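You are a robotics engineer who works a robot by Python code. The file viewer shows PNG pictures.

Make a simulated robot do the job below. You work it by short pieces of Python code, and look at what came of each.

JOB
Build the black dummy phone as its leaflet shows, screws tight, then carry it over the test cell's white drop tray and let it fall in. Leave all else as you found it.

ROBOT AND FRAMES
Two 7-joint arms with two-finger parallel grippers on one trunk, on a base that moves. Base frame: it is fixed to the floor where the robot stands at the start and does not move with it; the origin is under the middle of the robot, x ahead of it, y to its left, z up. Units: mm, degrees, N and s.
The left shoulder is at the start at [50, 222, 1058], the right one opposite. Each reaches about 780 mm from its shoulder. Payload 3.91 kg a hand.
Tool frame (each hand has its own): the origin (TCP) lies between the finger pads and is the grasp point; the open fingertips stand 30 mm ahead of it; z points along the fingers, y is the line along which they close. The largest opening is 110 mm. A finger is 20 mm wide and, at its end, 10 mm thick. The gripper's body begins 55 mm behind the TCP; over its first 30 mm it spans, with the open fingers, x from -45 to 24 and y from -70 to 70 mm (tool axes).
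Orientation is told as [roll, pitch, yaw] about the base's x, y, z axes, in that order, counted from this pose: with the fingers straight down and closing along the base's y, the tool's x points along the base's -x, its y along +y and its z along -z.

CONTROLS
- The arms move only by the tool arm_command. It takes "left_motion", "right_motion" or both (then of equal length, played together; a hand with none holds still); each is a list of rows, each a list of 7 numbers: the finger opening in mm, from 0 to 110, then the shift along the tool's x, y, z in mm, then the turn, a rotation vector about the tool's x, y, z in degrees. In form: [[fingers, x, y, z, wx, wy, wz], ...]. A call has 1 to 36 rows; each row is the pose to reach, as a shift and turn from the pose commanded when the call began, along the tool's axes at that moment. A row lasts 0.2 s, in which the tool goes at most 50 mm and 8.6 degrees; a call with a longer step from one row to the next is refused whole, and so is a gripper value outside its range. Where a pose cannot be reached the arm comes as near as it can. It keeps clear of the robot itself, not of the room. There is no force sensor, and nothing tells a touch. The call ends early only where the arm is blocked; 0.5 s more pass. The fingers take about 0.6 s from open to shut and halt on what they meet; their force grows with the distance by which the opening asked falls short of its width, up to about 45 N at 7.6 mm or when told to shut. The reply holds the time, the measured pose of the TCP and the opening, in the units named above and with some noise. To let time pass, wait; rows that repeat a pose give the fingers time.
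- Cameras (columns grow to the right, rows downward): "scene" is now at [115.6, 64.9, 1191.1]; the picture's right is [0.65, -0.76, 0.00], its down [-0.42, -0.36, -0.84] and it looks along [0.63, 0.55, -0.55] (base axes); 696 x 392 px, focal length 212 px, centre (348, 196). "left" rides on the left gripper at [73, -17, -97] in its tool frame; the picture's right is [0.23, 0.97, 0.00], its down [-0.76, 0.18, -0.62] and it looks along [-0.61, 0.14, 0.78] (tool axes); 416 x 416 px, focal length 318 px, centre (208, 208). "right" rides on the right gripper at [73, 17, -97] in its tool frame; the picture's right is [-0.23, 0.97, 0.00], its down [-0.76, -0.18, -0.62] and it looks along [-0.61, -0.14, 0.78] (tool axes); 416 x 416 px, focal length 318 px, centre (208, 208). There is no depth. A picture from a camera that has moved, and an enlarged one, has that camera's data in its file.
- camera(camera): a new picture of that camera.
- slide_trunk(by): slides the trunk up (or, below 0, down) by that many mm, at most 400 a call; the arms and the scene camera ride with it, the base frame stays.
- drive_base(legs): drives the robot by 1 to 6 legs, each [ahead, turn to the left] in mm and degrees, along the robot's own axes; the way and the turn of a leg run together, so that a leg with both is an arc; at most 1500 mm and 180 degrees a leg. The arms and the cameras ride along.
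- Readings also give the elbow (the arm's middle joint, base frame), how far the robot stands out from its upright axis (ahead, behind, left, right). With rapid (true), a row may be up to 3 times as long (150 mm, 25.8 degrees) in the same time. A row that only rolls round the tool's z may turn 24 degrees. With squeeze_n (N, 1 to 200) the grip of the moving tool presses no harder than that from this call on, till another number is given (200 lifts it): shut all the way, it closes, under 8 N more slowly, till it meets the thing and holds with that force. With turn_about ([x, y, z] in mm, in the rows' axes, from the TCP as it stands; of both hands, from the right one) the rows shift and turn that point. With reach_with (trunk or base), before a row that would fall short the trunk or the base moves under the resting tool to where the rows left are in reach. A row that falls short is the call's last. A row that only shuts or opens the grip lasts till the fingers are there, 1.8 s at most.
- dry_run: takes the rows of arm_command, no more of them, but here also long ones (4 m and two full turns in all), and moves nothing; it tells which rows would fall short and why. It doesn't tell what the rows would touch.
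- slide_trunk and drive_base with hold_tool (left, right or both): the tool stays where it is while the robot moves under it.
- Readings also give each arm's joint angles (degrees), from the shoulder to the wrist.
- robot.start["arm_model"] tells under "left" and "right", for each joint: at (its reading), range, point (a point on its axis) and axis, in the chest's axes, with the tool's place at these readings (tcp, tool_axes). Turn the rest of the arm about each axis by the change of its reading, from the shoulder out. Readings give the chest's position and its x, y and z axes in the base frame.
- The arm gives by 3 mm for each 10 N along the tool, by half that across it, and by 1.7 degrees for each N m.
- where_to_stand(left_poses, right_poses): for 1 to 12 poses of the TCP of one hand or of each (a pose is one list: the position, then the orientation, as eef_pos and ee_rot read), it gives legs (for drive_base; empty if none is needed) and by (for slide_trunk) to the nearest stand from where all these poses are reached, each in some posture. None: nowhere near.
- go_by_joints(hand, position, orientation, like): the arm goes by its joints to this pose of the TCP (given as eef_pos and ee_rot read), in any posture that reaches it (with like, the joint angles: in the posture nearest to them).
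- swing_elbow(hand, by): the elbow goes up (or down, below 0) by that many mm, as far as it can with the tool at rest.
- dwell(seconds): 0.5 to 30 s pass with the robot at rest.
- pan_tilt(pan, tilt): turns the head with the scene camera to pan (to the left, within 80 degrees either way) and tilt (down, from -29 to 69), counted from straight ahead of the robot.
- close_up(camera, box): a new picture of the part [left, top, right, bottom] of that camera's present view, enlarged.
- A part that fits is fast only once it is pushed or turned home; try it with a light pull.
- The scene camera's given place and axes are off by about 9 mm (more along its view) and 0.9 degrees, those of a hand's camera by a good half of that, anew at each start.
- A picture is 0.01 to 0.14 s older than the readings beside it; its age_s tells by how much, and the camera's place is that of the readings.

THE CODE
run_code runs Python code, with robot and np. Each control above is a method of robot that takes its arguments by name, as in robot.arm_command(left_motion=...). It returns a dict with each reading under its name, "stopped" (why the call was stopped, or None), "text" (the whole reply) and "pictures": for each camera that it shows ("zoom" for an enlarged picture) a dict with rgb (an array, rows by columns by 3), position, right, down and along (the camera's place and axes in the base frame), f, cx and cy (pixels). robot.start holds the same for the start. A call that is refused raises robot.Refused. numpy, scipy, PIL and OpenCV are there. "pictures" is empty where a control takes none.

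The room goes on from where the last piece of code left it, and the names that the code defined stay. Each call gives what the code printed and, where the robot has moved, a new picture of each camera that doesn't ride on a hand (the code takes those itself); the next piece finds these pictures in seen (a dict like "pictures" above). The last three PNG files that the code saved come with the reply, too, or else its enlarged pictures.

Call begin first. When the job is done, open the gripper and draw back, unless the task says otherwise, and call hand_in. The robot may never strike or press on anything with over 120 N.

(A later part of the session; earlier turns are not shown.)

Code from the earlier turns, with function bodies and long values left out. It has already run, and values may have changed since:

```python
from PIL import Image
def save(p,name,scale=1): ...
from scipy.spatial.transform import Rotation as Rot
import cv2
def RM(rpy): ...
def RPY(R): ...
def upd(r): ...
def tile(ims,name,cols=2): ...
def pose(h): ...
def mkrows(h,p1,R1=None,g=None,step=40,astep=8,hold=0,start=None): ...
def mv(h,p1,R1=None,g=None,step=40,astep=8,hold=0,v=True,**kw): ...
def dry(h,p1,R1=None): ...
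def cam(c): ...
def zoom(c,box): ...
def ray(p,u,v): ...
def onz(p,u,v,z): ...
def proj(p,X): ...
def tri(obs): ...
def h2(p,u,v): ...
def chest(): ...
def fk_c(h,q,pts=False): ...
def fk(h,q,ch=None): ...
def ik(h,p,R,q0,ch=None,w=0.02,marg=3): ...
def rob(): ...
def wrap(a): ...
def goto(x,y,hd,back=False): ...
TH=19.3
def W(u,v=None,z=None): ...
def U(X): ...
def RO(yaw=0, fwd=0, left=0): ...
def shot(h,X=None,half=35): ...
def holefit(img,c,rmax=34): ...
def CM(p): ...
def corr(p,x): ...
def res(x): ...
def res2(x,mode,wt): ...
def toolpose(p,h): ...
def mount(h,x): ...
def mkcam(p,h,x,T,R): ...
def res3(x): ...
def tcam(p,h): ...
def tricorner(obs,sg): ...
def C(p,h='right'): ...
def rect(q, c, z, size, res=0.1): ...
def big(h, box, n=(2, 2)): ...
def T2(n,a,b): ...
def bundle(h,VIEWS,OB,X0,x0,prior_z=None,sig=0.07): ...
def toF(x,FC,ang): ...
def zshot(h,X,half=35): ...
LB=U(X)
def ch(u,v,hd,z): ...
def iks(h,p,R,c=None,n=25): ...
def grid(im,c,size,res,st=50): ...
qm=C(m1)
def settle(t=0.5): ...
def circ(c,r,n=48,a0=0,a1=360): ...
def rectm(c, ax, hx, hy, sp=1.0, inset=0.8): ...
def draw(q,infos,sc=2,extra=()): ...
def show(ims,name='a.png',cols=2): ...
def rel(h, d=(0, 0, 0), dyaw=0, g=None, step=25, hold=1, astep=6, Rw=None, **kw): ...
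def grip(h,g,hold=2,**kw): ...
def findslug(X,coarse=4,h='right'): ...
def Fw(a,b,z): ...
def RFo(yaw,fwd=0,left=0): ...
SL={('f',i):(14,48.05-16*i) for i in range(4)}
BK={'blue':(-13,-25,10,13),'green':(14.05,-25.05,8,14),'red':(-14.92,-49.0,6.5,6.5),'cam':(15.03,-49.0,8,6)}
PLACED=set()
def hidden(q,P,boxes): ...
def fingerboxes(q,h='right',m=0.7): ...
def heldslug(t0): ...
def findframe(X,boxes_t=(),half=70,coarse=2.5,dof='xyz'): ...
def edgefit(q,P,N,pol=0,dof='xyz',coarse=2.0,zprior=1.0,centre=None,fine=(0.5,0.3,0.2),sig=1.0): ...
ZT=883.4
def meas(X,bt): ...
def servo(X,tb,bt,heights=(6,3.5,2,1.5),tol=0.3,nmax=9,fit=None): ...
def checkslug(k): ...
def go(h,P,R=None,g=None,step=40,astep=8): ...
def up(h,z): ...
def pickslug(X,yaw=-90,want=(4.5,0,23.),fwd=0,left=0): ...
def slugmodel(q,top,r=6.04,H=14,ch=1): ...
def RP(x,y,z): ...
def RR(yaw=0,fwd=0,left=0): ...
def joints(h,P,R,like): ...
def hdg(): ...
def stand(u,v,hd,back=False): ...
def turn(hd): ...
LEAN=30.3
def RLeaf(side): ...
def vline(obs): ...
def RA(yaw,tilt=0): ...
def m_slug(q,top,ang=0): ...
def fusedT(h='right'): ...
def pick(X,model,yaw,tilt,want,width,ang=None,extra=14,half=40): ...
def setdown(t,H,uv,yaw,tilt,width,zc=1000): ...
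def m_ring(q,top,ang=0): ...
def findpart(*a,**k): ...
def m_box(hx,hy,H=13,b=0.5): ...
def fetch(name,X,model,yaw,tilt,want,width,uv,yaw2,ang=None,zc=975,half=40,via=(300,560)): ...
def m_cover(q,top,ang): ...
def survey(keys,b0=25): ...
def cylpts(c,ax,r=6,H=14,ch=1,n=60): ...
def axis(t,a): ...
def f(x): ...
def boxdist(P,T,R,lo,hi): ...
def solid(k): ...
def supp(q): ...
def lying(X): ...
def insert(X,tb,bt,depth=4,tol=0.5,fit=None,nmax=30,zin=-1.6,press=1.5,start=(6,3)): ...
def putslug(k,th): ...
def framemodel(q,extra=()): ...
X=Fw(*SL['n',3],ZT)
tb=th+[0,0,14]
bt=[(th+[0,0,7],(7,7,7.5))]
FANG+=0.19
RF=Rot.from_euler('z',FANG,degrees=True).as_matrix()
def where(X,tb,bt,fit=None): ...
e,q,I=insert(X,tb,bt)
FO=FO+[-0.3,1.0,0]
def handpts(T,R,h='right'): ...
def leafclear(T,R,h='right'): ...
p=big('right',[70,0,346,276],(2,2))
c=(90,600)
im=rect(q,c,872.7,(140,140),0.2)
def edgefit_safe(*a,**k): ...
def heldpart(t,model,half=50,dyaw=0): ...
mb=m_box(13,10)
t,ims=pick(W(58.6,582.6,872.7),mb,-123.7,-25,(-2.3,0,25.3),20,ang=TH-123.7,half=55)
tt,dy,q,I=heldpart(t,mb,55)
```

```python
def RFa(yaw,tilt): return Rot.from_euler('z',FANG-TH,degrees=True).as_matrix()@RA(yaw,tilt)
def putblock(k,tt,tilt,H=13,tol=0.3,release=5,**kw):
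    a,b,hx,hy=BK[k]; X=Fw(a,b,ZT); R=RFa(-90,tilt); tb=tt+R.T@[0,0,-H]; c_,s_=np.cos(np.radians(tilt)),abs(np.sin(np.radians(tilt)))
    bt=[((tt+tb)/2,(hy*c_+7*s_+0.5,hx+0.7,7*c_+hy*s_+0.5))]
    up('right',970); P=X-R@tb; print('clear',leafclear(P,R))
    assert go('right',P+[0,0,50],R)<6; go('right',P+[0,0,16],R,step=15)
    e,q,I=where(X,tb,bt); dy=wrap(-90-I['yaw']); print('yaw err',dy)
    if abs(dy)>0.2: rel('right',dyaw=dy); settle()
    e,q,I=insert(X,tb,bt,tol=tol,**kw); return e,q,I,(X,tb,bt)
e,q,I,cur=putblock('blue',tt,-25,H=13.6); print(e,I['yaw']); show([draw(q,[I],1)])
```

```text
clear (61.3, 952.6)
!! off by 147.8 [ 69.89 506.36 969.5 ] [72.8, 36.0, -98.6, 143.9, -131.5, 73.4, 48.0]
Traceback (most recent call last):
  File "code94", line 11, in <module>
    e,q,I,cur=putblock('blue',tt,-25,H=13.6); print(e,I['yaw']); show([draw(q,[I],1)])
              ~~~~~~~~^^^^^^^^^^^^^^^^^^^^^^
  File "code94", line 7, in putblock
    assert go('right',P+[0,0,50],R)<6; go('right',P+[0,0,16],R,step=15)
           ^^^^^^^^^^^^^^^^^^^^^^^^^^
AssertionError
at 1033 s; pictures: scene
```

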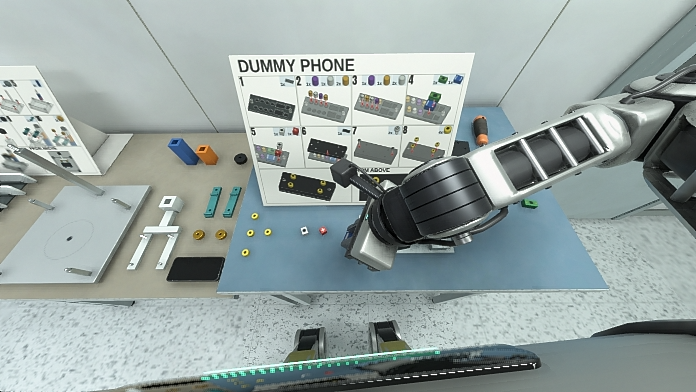

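```python
go('right',W(105,520,975),RFa(-90,-25))
e,q,I,cur=putblock('blue',tt,-25,H=13.6); print(e,I['yaw']); show([draw(q,[I],1)])
```

```text
clear (61.3, 952.6)
yaw err 0.052665131378660135
  e [-1.19  1.11 17.21] rms 0.036 140 lag 0
  e [0.29 1.64 4.68] rms 0.033 140 lag 0
  e [0.39 0.12 3.19] rms 0.035 141 lag 0
  e [-0.66 -1.17  2.1 ] rms 0.04 149 lag 0
  e [0.45 1.1  0.62] rms 0.035 136 lag 0
  e [-0.61 -1.88  0.51] rms 0.044 151 lag 0
  e [0.43 0.46 0.58] rms 0.032 136 lag 0
  e [-0.48 -0.88  1.55] rms 0.035 138 lag 0.1
  e [-0.51  0.19  1.48] rms 0.041 147 lag 0
  e [0.52 1.44 1.5 ] rms 0.036 140 lag 0
  e [-0.56 -0.83  1.42] rms 0.046 148 lag 0
  e [-0.15  1.12  1.38] rms 0.039 143 lag 0
  e [-0.09  1.1   1.38] rms 0.037 143 lag 0
  e [-0.09 -1.21  1.31] rms 0.042 147 lag 0
  e [ 0.96 -1.17  1.34] rms 0.036 140 lag 0
  e [0.47 1.22 1.29] rms 0.028 138 lag 0
  e [ 0.51 -1.06  1.26] rms 0.036 142 lag 0
  e [-0.57  0.03  1.21] rms 0.04 148 lag 0
  e [-0.48 -0.02  1.24] rms 0.041 147 lag 0
  e [-0.5  -0.03  1.24] rms 0.039 147 lag 0
  e [0.54 0.01 1.23] rms 0.038 144 lag 0
  e [ 0.15 -0.58  0.61] rms 0.036 141 lag 0
  e [0.09 0.56 0.58] rms 0.034 144 lag 0
  e [ 0.1  -0.55  1.57] rms 0.033 144 lag 0
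  e [0.07 0.59 1.52] rms 0.034 141 lag 0
  e [ 0.03 -0.49  1.47] rms 0.042 150 lag 0
  e [-0.02 -0.41  0.44] rms 0.038 144 lag 0
  e [ 0.04 -0.47  0.48] rms 0.04 143 lag 0
  e [-0.03  1.83  0.41] rms 0.04 147 lag 0.0
  e [-0.04 -0.46  0.38] rms 0.034 137 lag 0
None -90.06408426002739
at 1071 s; pictures: scene, a.png
```

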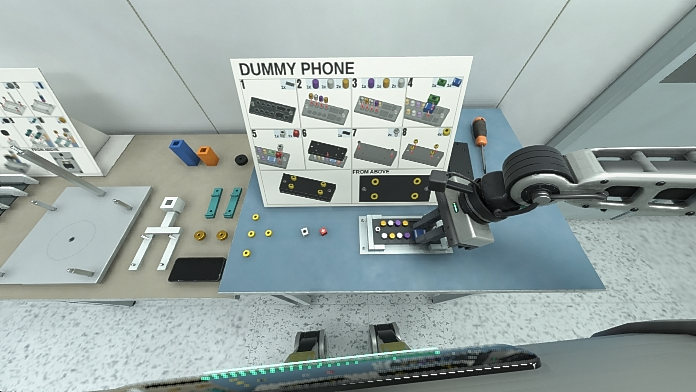

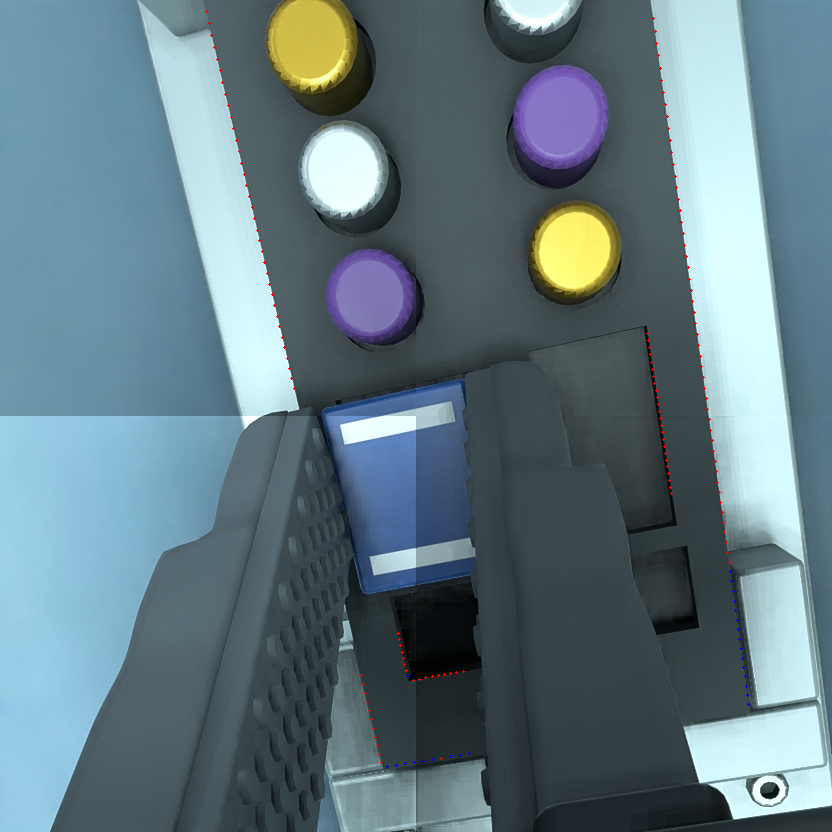

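```python
OFFS={('f',0):(0.04,-0.2),('f',1):(0.55,-0.23),('f',2):(0.66,0),('f',3):(-0.33,0.15),('n',0):(-0.41,0.13),('n',1):(-0.46,-0.12),('n',2):(0.13,0.29),('n',3):(0.09,0.31)}
X,tb,bt=cur
for i in range(2):
    e,q,I=where(X,tb,bt); print(e,I['rms'],I['n'],I['of'],I['x'])
q2=C(zshot('right',X+[0,0,5],50)); q2['position']=q2['position']-I['x'][:3]
show([draw(q,[I],1),draw(q2,[],2,[rectm(X,FANG,10.33,13.33)[0]])])
```

```text
[-0.01 -0.63  1.34] 0.048 249 295 [-0.19  0.42  1.   -0.13]
[-0.01 -0.64  1.34] 0.047 250 295 [-0.19  0.42  1.   -0.13]
at 1071 s; pictures: a.png
```

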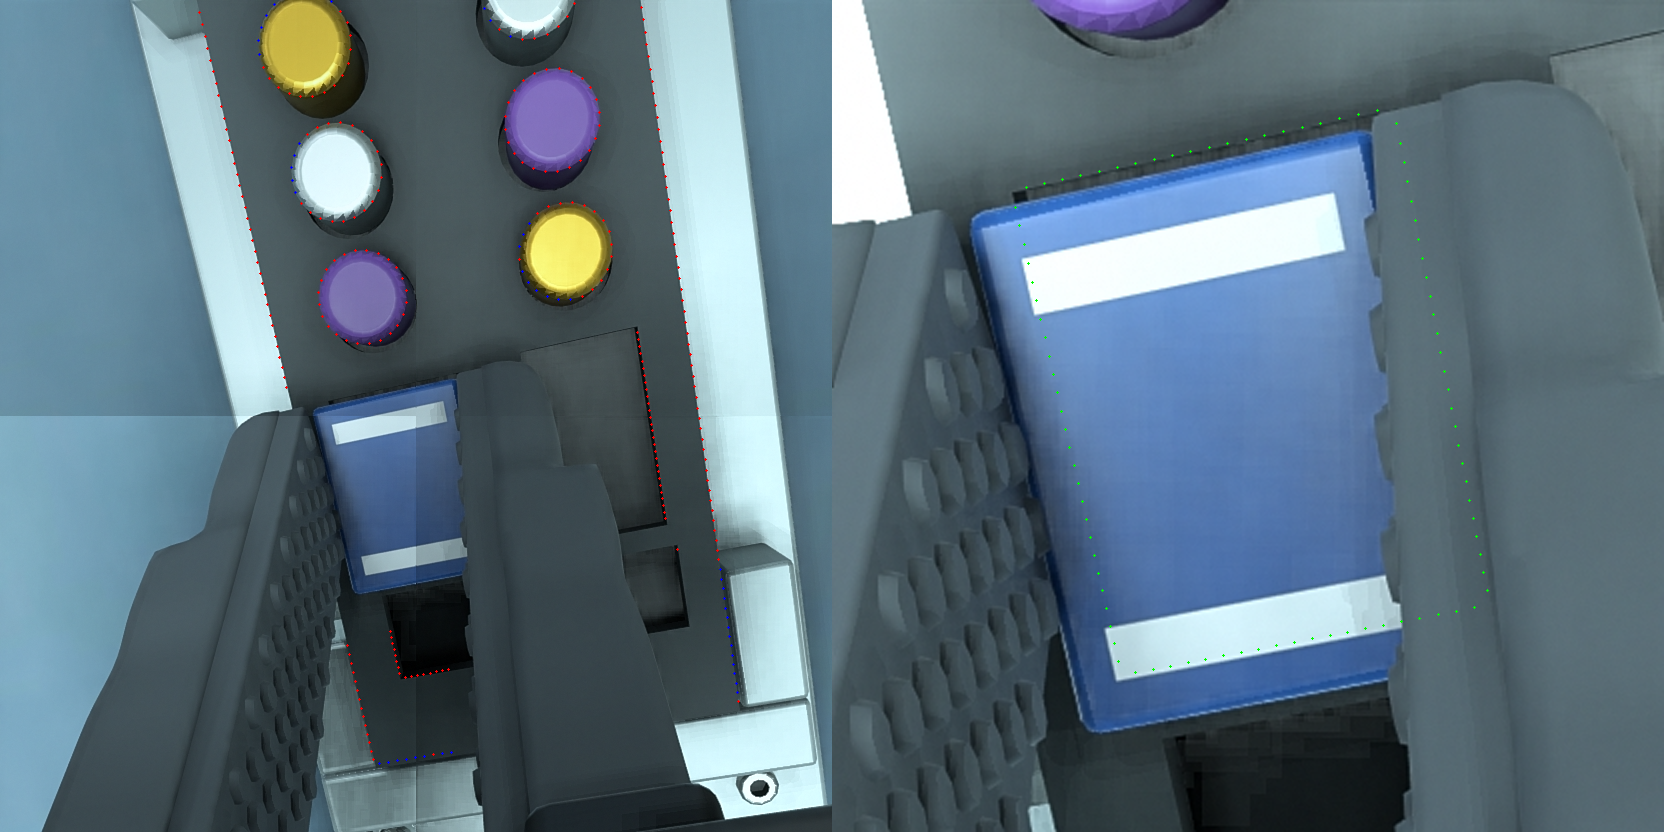

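```python
def nudge(dF,tb):
    # shift the point tb by dF (frame axes, horizontal) by a small turn about the TCP
    T,R=pose('right'); r=R@tb; d=RF@np.r_[dF[:2],0]; L=-r[2]; w=np.degrees(np.cross([0,0,-1.],d)/L); rel('right',Rw=w); settle(); return w@RF
e0=e
for d in ([0,0.2],[0,0.2],[0,0.2],[0.2,0],[-0.2,0]):
    w=nudge(np.array(d),tb); e,q,I=where(X,tb,bt); print(d,w,e-e0,e); e0=e
```

```text
[0, 0.2] [ 0.3 -0.   0. ] [-0.03 -0.05 -0.06] [-0.04 -0.68  1.28]
[0, 0.2] [0.3 0.  0. ] [ 0.11  0.31 -0.57] [ 0.07 -0.38  0.71]
[0, 0.2] [ 0.3 -0.   0. ] [-0.03  0.03 -0.01] [ 0.04 -0.35  0.7 ]
[0.2, 0] [-0.  -0.3  0. ] [ 0.   -0.02 -0.01] [ 0.04 -0.37  0.68]
[-0.2, 0] [0.  0.3 0. ] [-0.05  1.04 -0.03] [-0.02  0.67  0.66]
at 1076 s; pictures: scene, 2394_zoom.png, 2395_zoom.png, 2396_zoom.png
```

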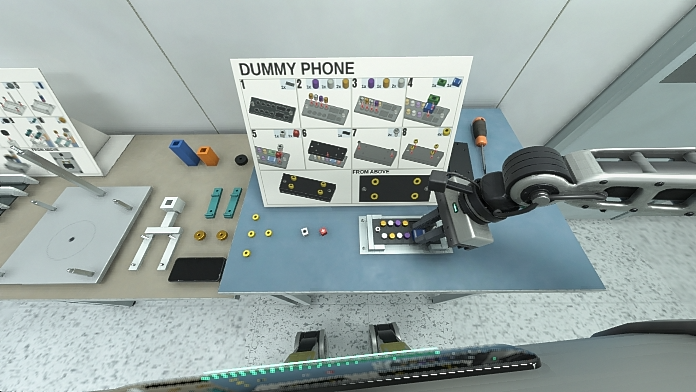

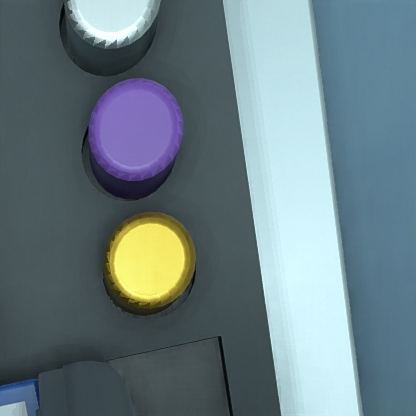

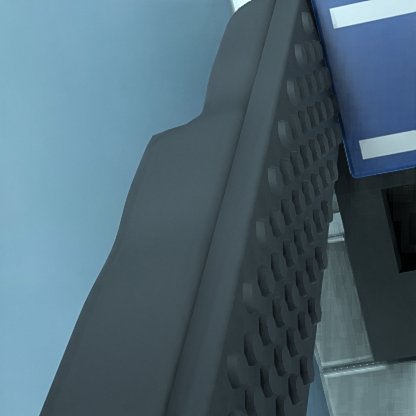

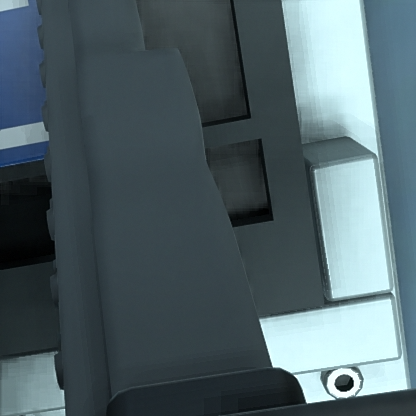

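```python
def insert(X,tb,bt,depth=4,tol=0.55,fit=None,nmax=30,zin=-1.8,press=1.5,start=(6,3),ztouch=0.8):
    lag=0; zprev=None; dzc=0; wig=0; WG=[(0,-1),(0,1),(1,0),(-1,0),(-1,0),(1,0),(0,1),(0,-1)]
    for it in range(nmax):
        e,q,I=where(X,tb,bt,fit); 
        assert I['rms']<0.12 and I['n']>0.5*I['of'] and I['n']>=20,(I['rms'],I['n'],I['of'])
        if zprev is not None: lag=max(0,lag+(e[2]-zprev)-dzc) if e[2]<ztouch+0.5 else 0
        print('  e',e,'lag',round(lag,1)); zprev=e[2]; err=np.abs(e[:2]).max()
        if it<len(start): d=np.r_[-e[:2],start[it]-e[2]]
        elif e[2]<zin:
            if e[2]<-depth+0.3 or lag>press+0.5: break
            d=np.r_[-0.3*e[:2],-min(1.5,e[2]+depth+1)]
        elif lag>1.3:
            if wig>=len(WG): return None,q,I
            if wig==0:
                s_=-np.sign(e[:2]); WG=[(0,s_[1]),(0,-s_[1]),(s_[0],0),(0,s_[1]),(-s_[0],0),(0,-s_[1]),(0,-s_[1]),(0,s_[1])]
                if abs(e[0])>abs(e[1]): WG=[(s_[0],0),(-s_[0],0)]+WG
            d=np.r_[WG[wig],0]; wig+=1; print('  wiggle',d)
        elif err>tol and (e[2]>0 or err>tol+0.3): d=np.r_[-0.6*e[:2]*(np.abs(e[:2])>0.3),-1.0 if e[2]>2.2 else (0 if e[2]>0.2 else 1)]
        else: d=np.r_[-0.25*e[:2],-1.05]
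        dzc=d[2]; rel('right',RF@d,step=3,hold=1); settle()
    else: return None,q,I
    return e,q,I
e,q,I=insert(X,tb,bt,start=()); print(e); show([draw(q,[I],1)])
```

```text
e [-0.02  0.67  0.66] lag 0
  e [ 0.02 -0.38  1.64] lag 0
  e [-0.02 -0.33  0.05] lag 0
  e [-0.07 -0.31 -1.04] lag 0
  e [-0.11 -0.29 -2.06] lag 0.0
  e [-0.14 -0.28 -3.16] lag 0.4
  e [-0.45 -0.2  -4.41] lag 0.7
[-0.45 -0.2  -4.41]
at 1082 s; pictures: scene, a.png
```

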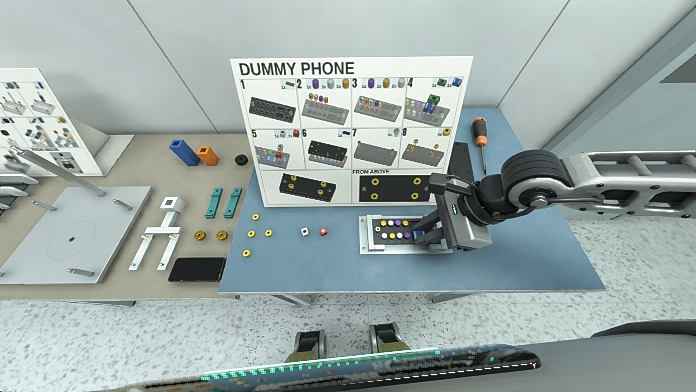

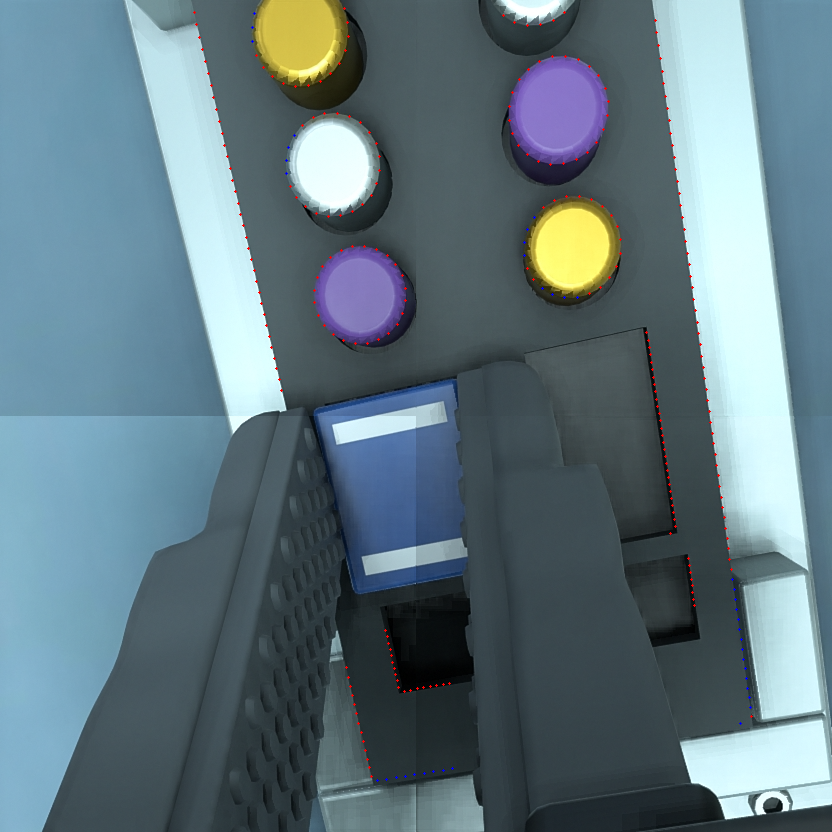

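```python
for dz in (-2,-2,-1.5,5,2,1):
    rel('right',[0,0,dz],step=1.5); settle(); e,q,I=where(X,tb,bt); print(dz,e,I['rms'],'frame shift',I['x'],'tool z',q['T'][2].round(1))
t2,dy,q2,I2=heldpart(tt,mb,55); show([draw(q,[I],1),draw(q2,[I2],2)])
```

```text
-2 [-0.02 -0.07 -4.4 ] 0.047 frame shift [-0.09  0.12 -0.06 -0.09] tool z 917.3
-2 [-0.01 -0.07 -4.42] 0.049 frame shift [-0.11  0.05 -0.05 -0.09] tool z 917.3
-1.5 [-0.01 -0.02 -4.44] 0.052 frame shift [ 0.12 -0.02  0.06 -0.09] tool z 917.3
5 [-0.02 -0.02 -4.43] 0.048 frame shift [ 0.2   0.66  0.45 -0.05] tool z 917.7
2 [-0.03 -0.05 -4.29] 0.038 frame shift [ 1.19 -0.31  0.05 -0.07] tool z 917.5
1 [-0.02 -0.05 -4.3 ] 0.042 frame shift [ 0.55 -0.38  0.96 -0.07] tool z 918.4
held [-3.31  0.03 25.83] yaw 0.0 9 0 45
at 1089 s; pictures: scene, a.png
```

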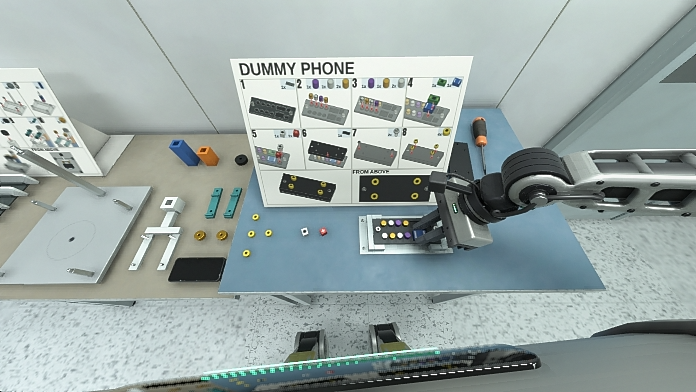

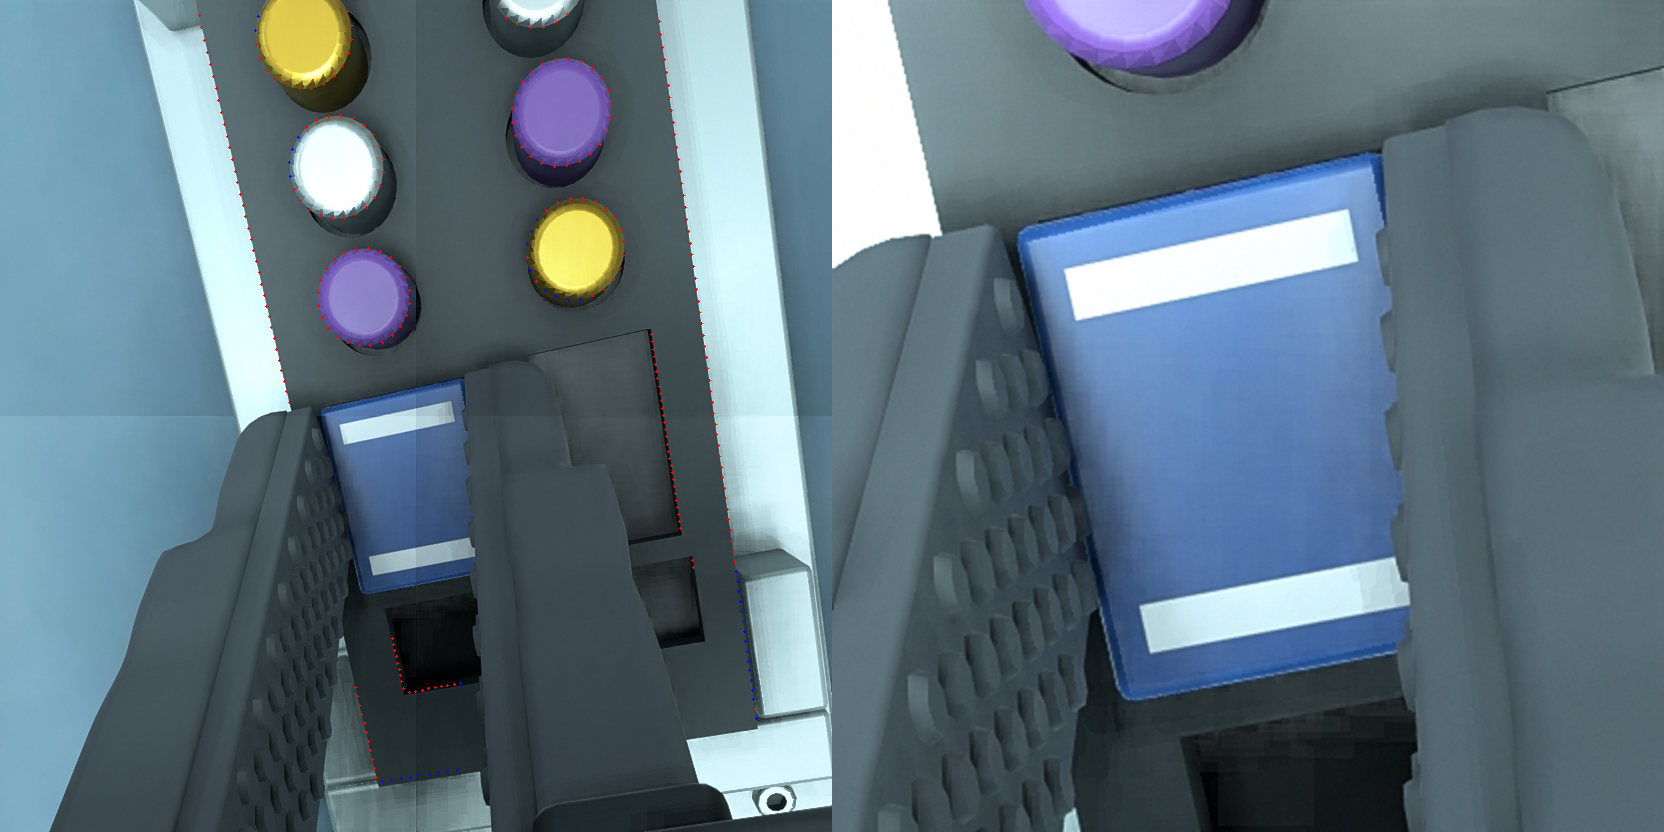

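```python
rel('right',[0,0,-2.5],step=1); settle(); grip('right',25,3); rel('right',[0,0,30],step=10); settle(); PLACED.add('blue')
up('right',975); go('right',W(150,200,985),RO(-95))
mg=m_box(14,8); Xg=W(175.4,88.1,872.7)
# long axis of the green block from the top view
print(np.degrees(np.arctan2(*(U(onz(qm,649,618,872.7))-U(onz(qm,650,571.5,872.7)))[[1,0]])))
R=RA(-101,0); go('right',Xg+[0,0,40]-R@[0,0,26.5],R,g=40)
top,a,t,q,I=findpart(Xg,mg,TH-101,4,55,zp=1); show([draw(q,[I],2)])
```

```text
-102.85643875976811
  part [175.49  86.5  873.06] -102.6 tool [-1.18 -1.42 66.34] 0.023 133 / 133
at 1098 s; pictures: scene, a.png
```

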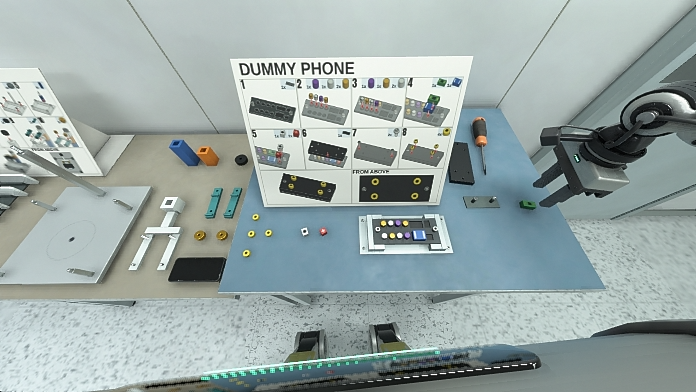

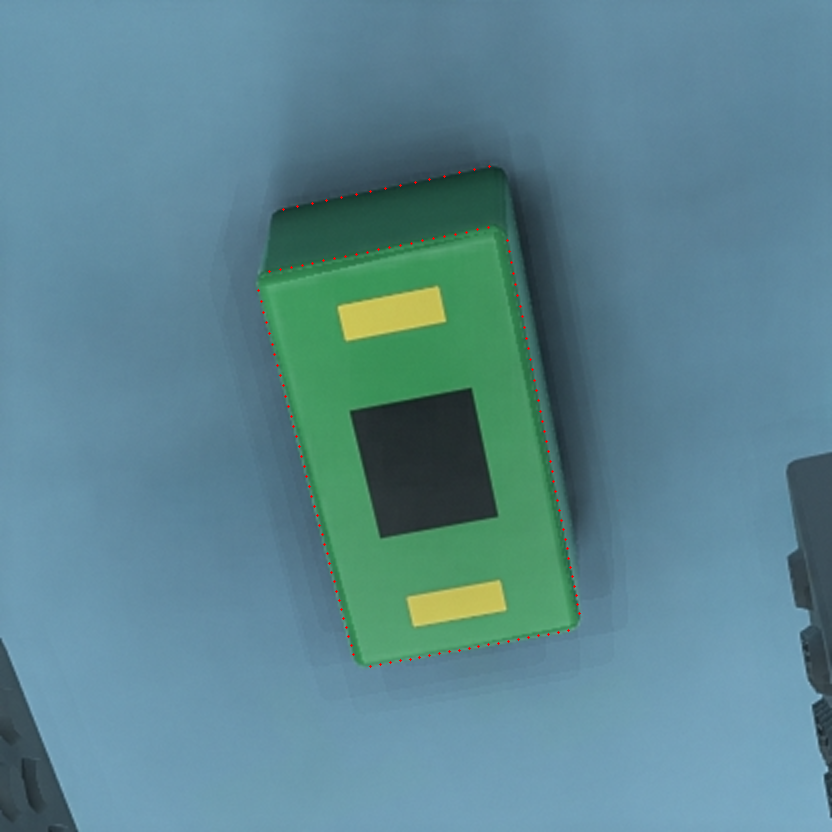

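```python
t,ims=pick(top,mg,-102.6,0,(0,0,26.6),16,ang=a,half=55)
tt,dy,q,I=heldpart(t,mg,55); ims.append(draw(q,[I],1)); show([cv2.resize(i,None,fx=1.4,fy=1.4) for i in ims],cols=3)
```

```text
part [175.31  86.62 872.46] -102.64 tool [-1.25  0.04 54.64] 0.028 133 / 133
  part [174.13  86.87 872.42] -102.6 tool [ 0.14  0.14 35.67] 0.032 133 / 133
  part [175.11  86.68 872.62] -102.56 tool [-0.09 -0.64 26.8 ] 0.032 133 / 133
opening 14.9 angle in hand -0.0701166523201806
held [ 0.59  0.02 26.8 ] yaw 0.45 0.032 55 56
at 1107 s; pictures: scene, a.png
```

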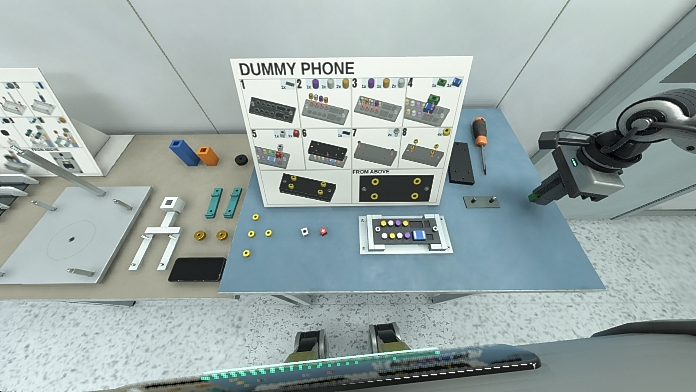

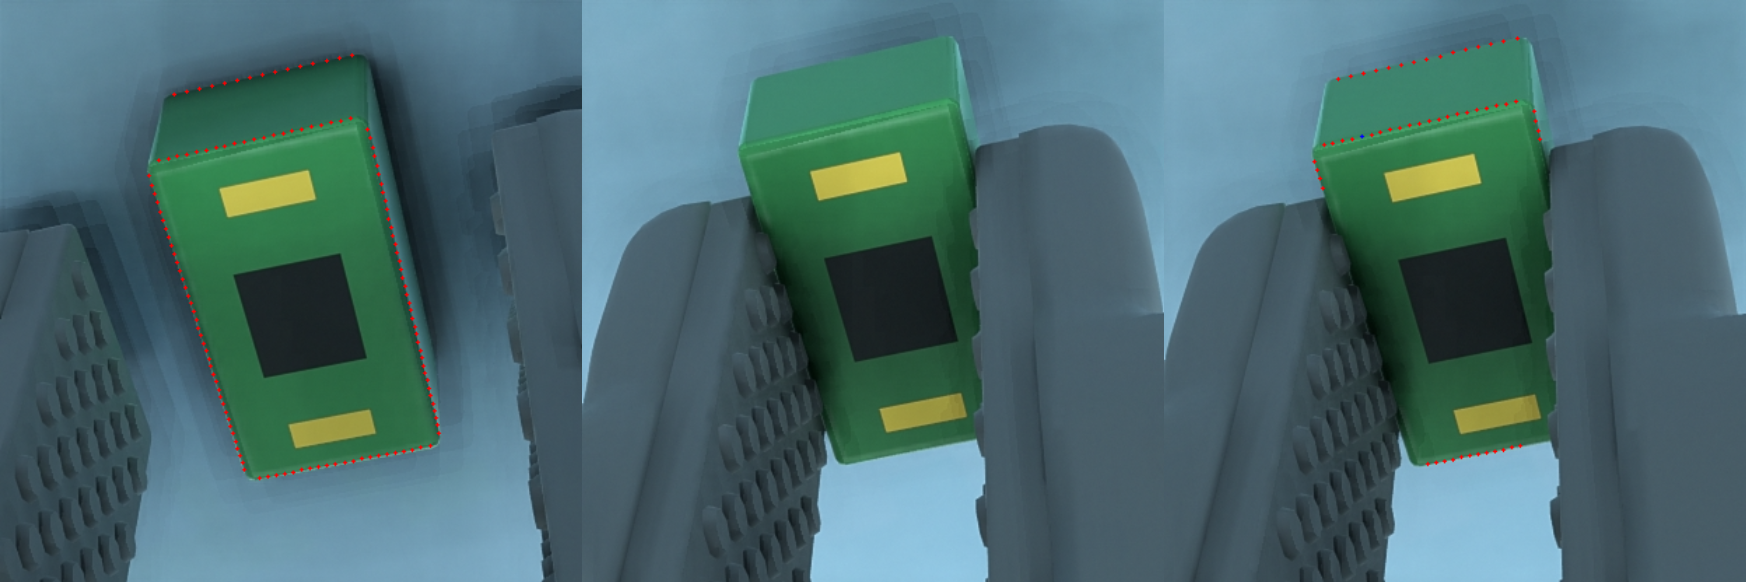

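```python
def m_green(q,top,ang):
    P,N=mg(q,top,ang); Ps=[P];Ns=[N]; a=np.radians(ang); ex=np.array([np.cos(a),np.sin(a),0])
    for c,hx,hy in GPAT:
        P,N=rectm(top+ex*c,ang,hx,hy,0.6,0.3); Ps.append(P);Ns.append(N)
    return np.concatenate(Ps),np.concatenate(Ns)
Tq=q; z0=tcam(Tq,'right')
def backt(q,px,zt):
    o,d=ray(q,*px); o=q['R'].T@(o-q['T']); d=q['R'].T@d; return o+d*(zt-o[2])/d[2]
k=1/1.4
for px in [(1384.5,173),(1473,155),(1480,184),(1391,202),(1399,260),(1506,238),(1531,343),(1428,363),(1454,407),(1535,394),(1461,433)]:
    print(backt(Tq,((px[0]-1164)*k,px[1]*k),26.8)[:2],end=' ')
print()
GPAT=[(0,4,4),(10,1.25,3.5),(-10,1.25,3.5)]
top=Tq['T']+Tq['R']@tt; ang=np.degrees(np.arctan2(-Tq['R'][0,1],Tq['R'][1,1])); P,N=m_green(Tq,top,ang); kk=~hidden(Tq,P,fingerboxes(Tq))
x,I=edgefit(Tq,P[kk],N[kk],dof='xyzw',coarse=0,zprior=3,centre=top); print(Tq['R'].T@(top+x[:3]-Tq['T']),x[3],I['rms'],I['n'],I['of']); tt2=Tq['R'].T@(top+x[:3]-Tq['T']); show([draw(Tq,[I],2)])
```

```text
[11.79 -3.36] [11.71  3.09] [9.46 3.05] [ 9.53 -3.52] [ 4.94 -4.19] [4.92 3.89] [-4.08  3.74] [-4.04 -4.36] [-8.36 -3.4 ] [-8.6   3.05] [-10.84  -3.46] 
[ 0.94 -0.05 25.97] -0.3167528514259074 0.064 114 157
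at 1107 s; pictures: a.png
```

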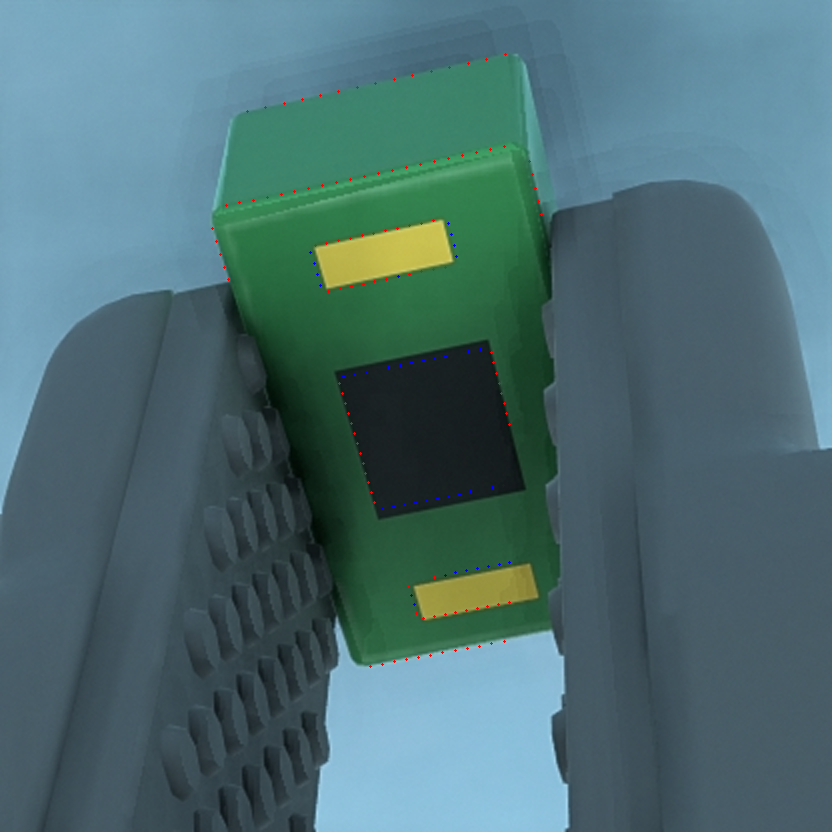

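```python
tt=np.array([0.85,0,26.1])
def hoverblock(k,tt,tilt,H=13.1):
    a,b,hx,hy=BK[k]; X=Fw(a,b,ZT); R=RFa(-90,tilt); tb=tt+R.T@[0,0,-H]; c_,s_=np.cos(np.radians(tilt)),abs(np.sin(np.radians(tilt)))
    bt=[((tt+tb)/2,(hy*c_+7*s_+0.5,hx+0.7,7*c_+hy*s_+0.5))]
    up('right',970); P=X-R@tb; print('clear',leafclear(P,R))
    assert go('right',P+[0,0,50],R)<6; go('right',P+[0,0,18],R,step=15)
    e,q,I=where(X,tb,bt); dy=wrap(-90-I['yaw']); print('yaw err',dy,e)
    if abs(dy)>0.2: rel('right',dyaw=dy); settle()
    return X,tb,bt
def step(d,show_=False):
    rel('right',RF@np.array(d,float),step=3); settle(); e,q,I=where(*cur); print(np.round(d,2),'->',e,I['rms'],I['n'],'yaw',round(I['yaw'],2)); return e,q,I
cur=hoverblock('green',tt,0); e,q,I=where(*cur)
for hgt in (11,6,3,2,1): e,q,I=step(np.r_[-e[:2]*(1 if hgt>3 else 0.6),hgt-e[2]])
show([draw(q,[I],1),draw(zshot('right',cur[0],60),[],2)])
```

```text
clear (39.0, 977.6)
yaw err -0.22832981803639996 [ 0.91  1.14 17.49]
[-1.   -2.11 -6.5 ] -> [-0.08 -0.24 11.02] 0.036 163 yaw -89.82
[ 0.08  0.24 -5.02] -> [ 0.01 -0.08  6.33] 0.05 170 yaw -89.79
[-0.    0.05 -3.33] -> [-0.11  0.83  2.52] 0.049 165 yaw -89.77
[ 0.07 -0.5  -0.52] -> [-0.01  0.78  2.6 ] 0.046 164 yaw -89.77
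[ 0.01 -0.47 -1.6 ] -> [-0.07 -0.28  1.5 ] 0.049 157 yaw -89.77
at 1119 s; pictures: scene, a.png
```

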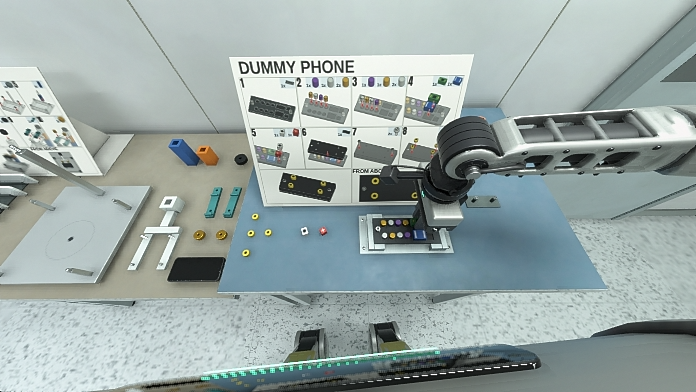

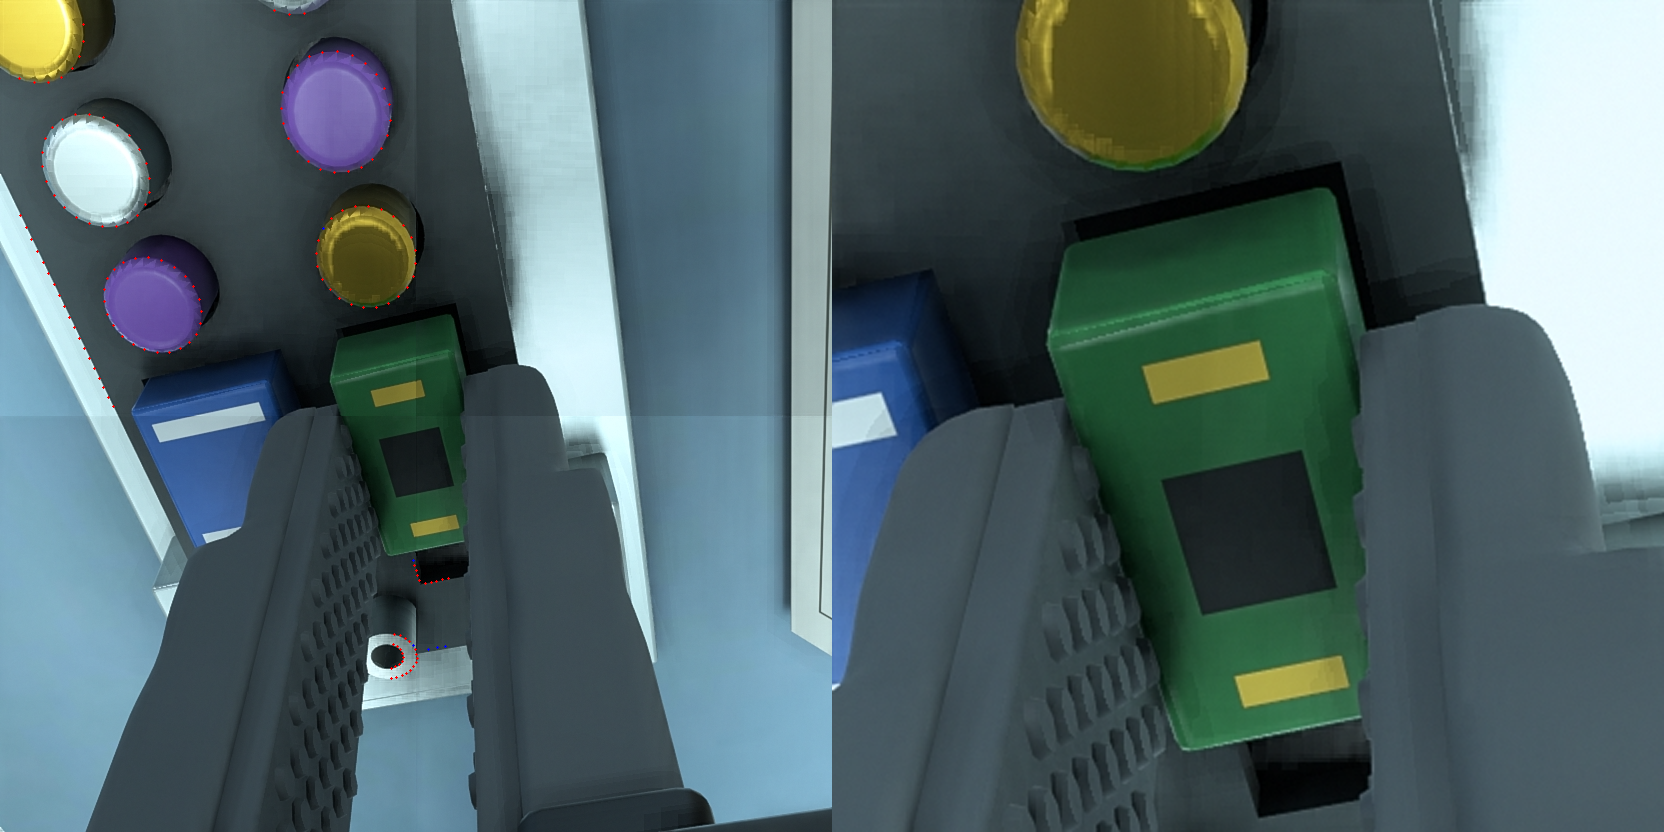

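```python
for i in range(4):
    e,q,I=step([0,0,-1.0])
show([draw(q,[I],1),draw(zshot('right',cur[0],60),[],2)])
```

```text
[ 0.  0. -1.] -> [ 0.01 -0.32 -0.05] 0.053 155 yaw -89.77
[ 0.  0. -1.] -> [ 0.15 -0.27 -0.29] 0.055 154 yaw -89.74
[ 0.  0. -1.] -> [ 0.13 -0.27 -0.37] 0.057 157 yaw -89.74
[ 0.  0. -1.] -> [ 0.17 -0.35 -0.31] 0.051 188 yaw -90.03
at 1123 s; pictures: scene, a.png
```

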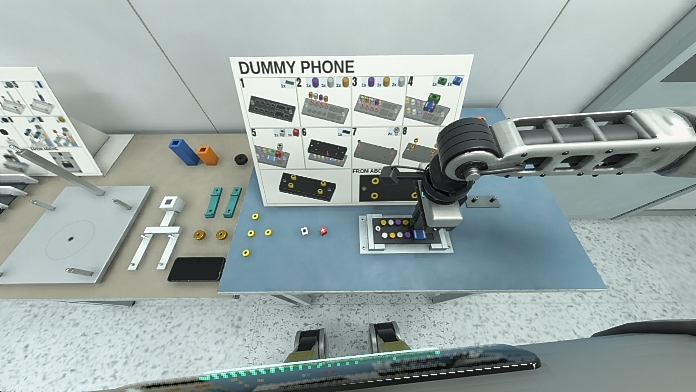

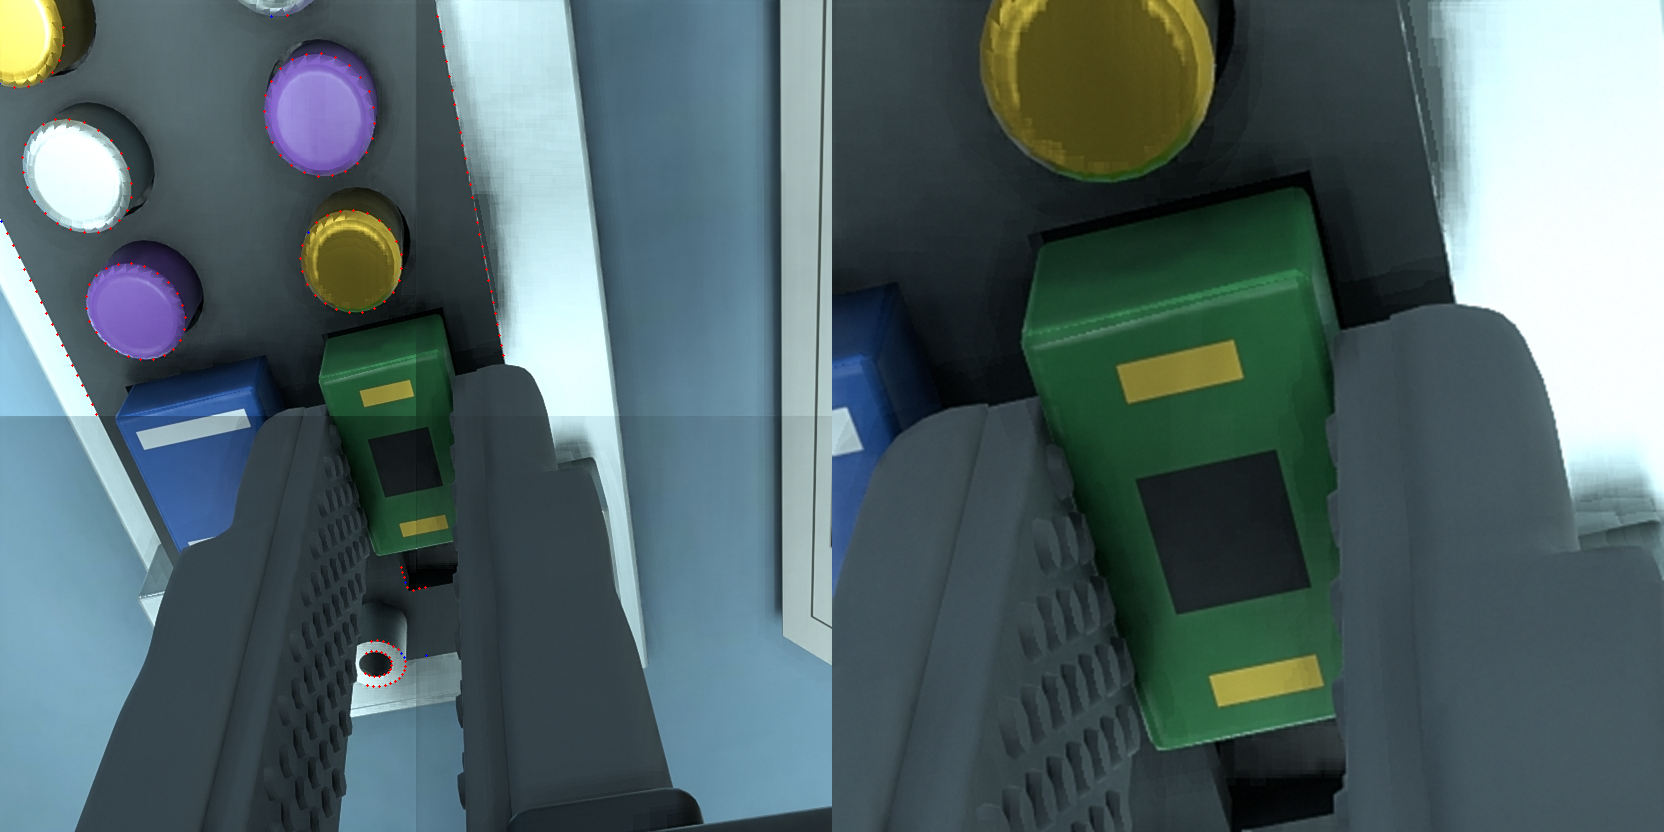

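```python
e,q,I=step([0,0.3,2.0])
grip('right',20,4); settle(); a=zshot('right',cur[0],60)['rgb']
rel('right',[0,0,25],step=10); settle(); b=zshot('right',cur[0],60)['rgb']; show([a,b],'b.png')
PLACED.add('green'); survey(['blue','green',('f',3),('n',3)],b0=-20)
```

```text
[0.  0.3 2. ] -> [ 0.15 -0.33 -0.28] 0.051 185 yaw -90.0
frame [ 1.64  0.37  0.28 -0.05] 0.047 191
frame [ 0.93 -0.04 -0.32 -0.1 ] 0.047 296
blue [-0.02 -0.    9.  ] [0.0, 0.0]
green [-0.14  0.2   8.86] [0.0, 0.0]
('f', 3) [ 0.51 -0.18  9.71] [0.01, 0.01]
('n', 3) [0.47 0.17 9.76] [0.02, 0.02]
at 1135 s; pictures: scene, b.png, a.png
```

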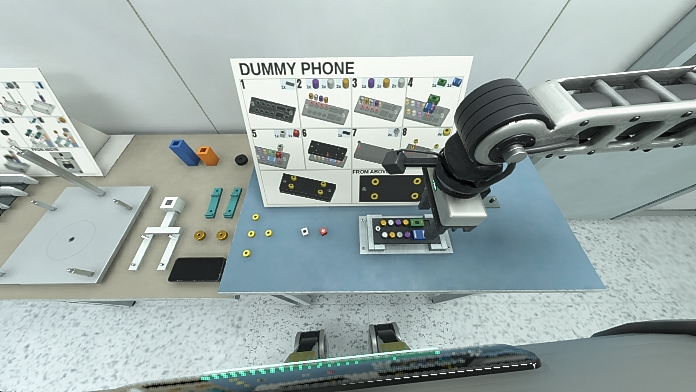

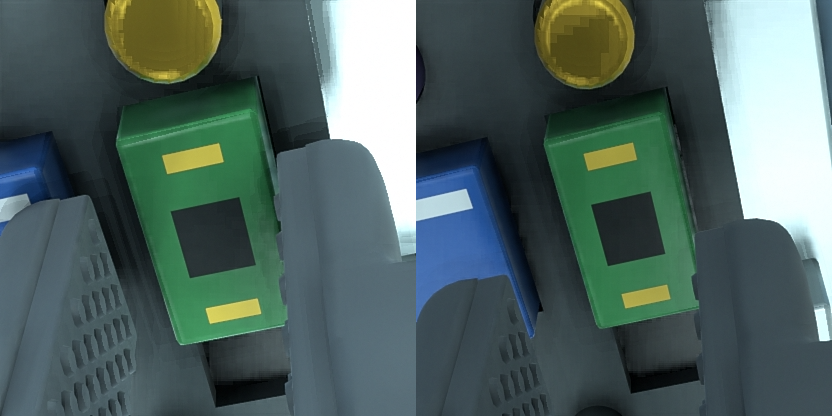

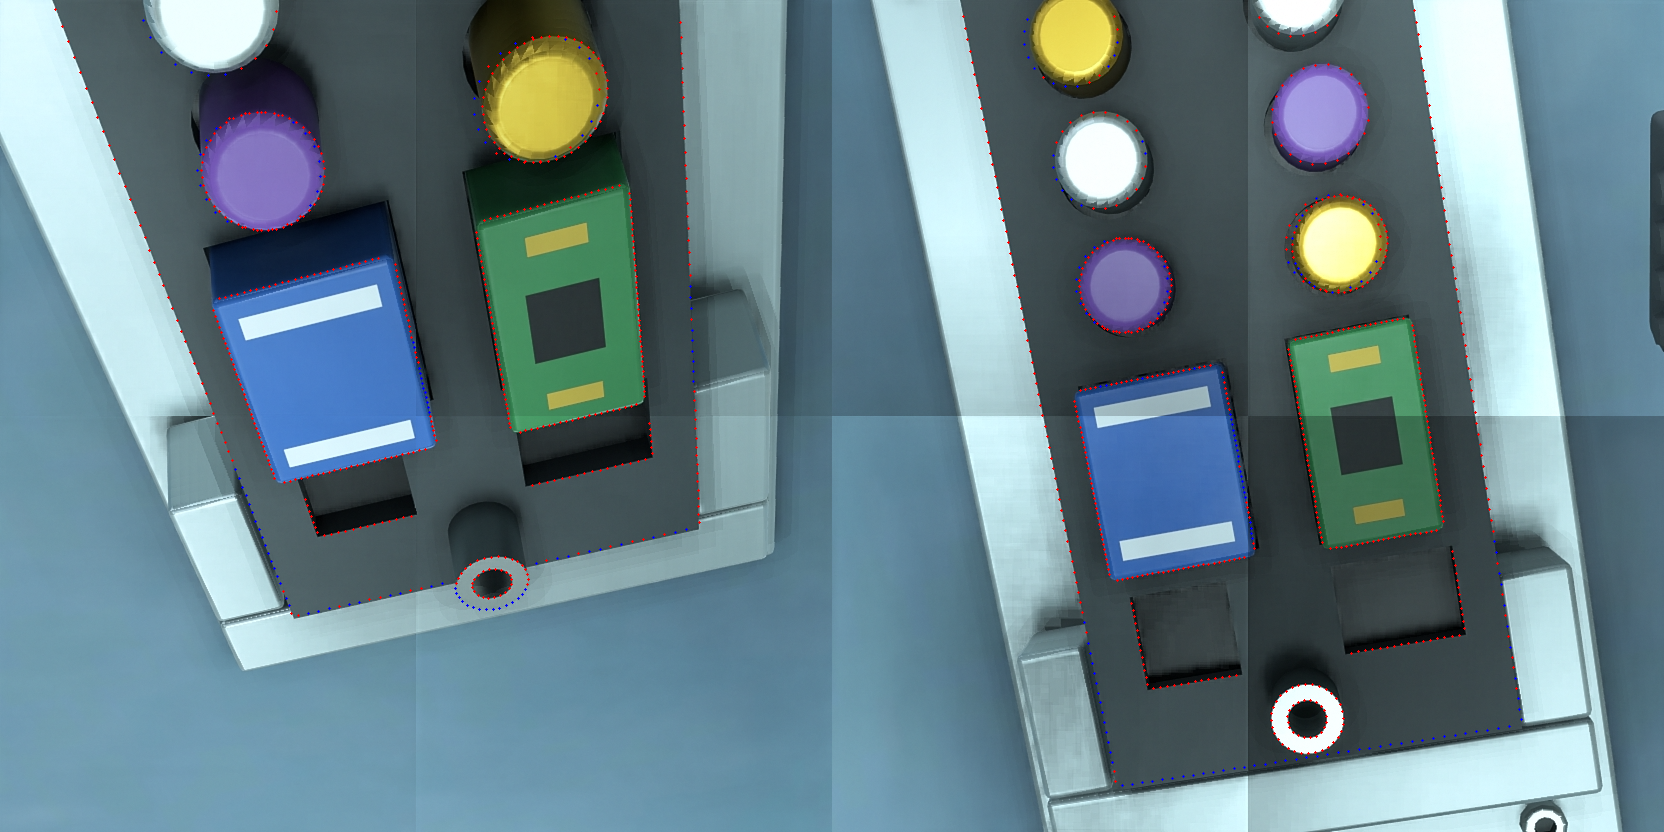

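```python
FO=FO+[1.0,0.2,0]; OFFS={}
def press(X,over,yaw=-90):
    R=RFo(yaw); P=X-R@[0,0,30]
    go('right',P+[0,0,25],R,g=0); rel('right',P-fusedT()+[0,0,5],step=10); settle(); rel('right',(P-fusedT())*[0.7,0.7,1]+[0,0,-over],step=2.5); settle(); d=fusedT()-P
    rel('right',[0,0,over+15],step=6); settle(); print('pressed at',d)
press(Fw(15,-25,ZT+9),7)
press(Fw(14,-1.5,ZT+10),12)
survey(['blue','green',('f',3),('n',3),('f',2)],b0=-15)
```

```text
pressed at [ 0.71 -0.24 -0.73]
pressed at [0.24 0.63 0.11]
frame [ 0.11  0.35 -0.09 -0.1 ] 0.039 170
frame [ 1.05 -0.41 -0.31 -0.09] 0.016 217
blue [-0.06  0.05  9.03] [0.02, 0.02]
green [-0.01  0.07  9.08] [0.01, 0.01]
('f', 3) [-0.04 -0.52 10.04] [0.02, 0.02]
('n', 3) [0.47 0.3  9.98] [0.0, 0.0]
('f', 2) [ 0.69  0.27 10.01] [0.0, 0.0]
at 1156 s; pictures: scene, a.png
```

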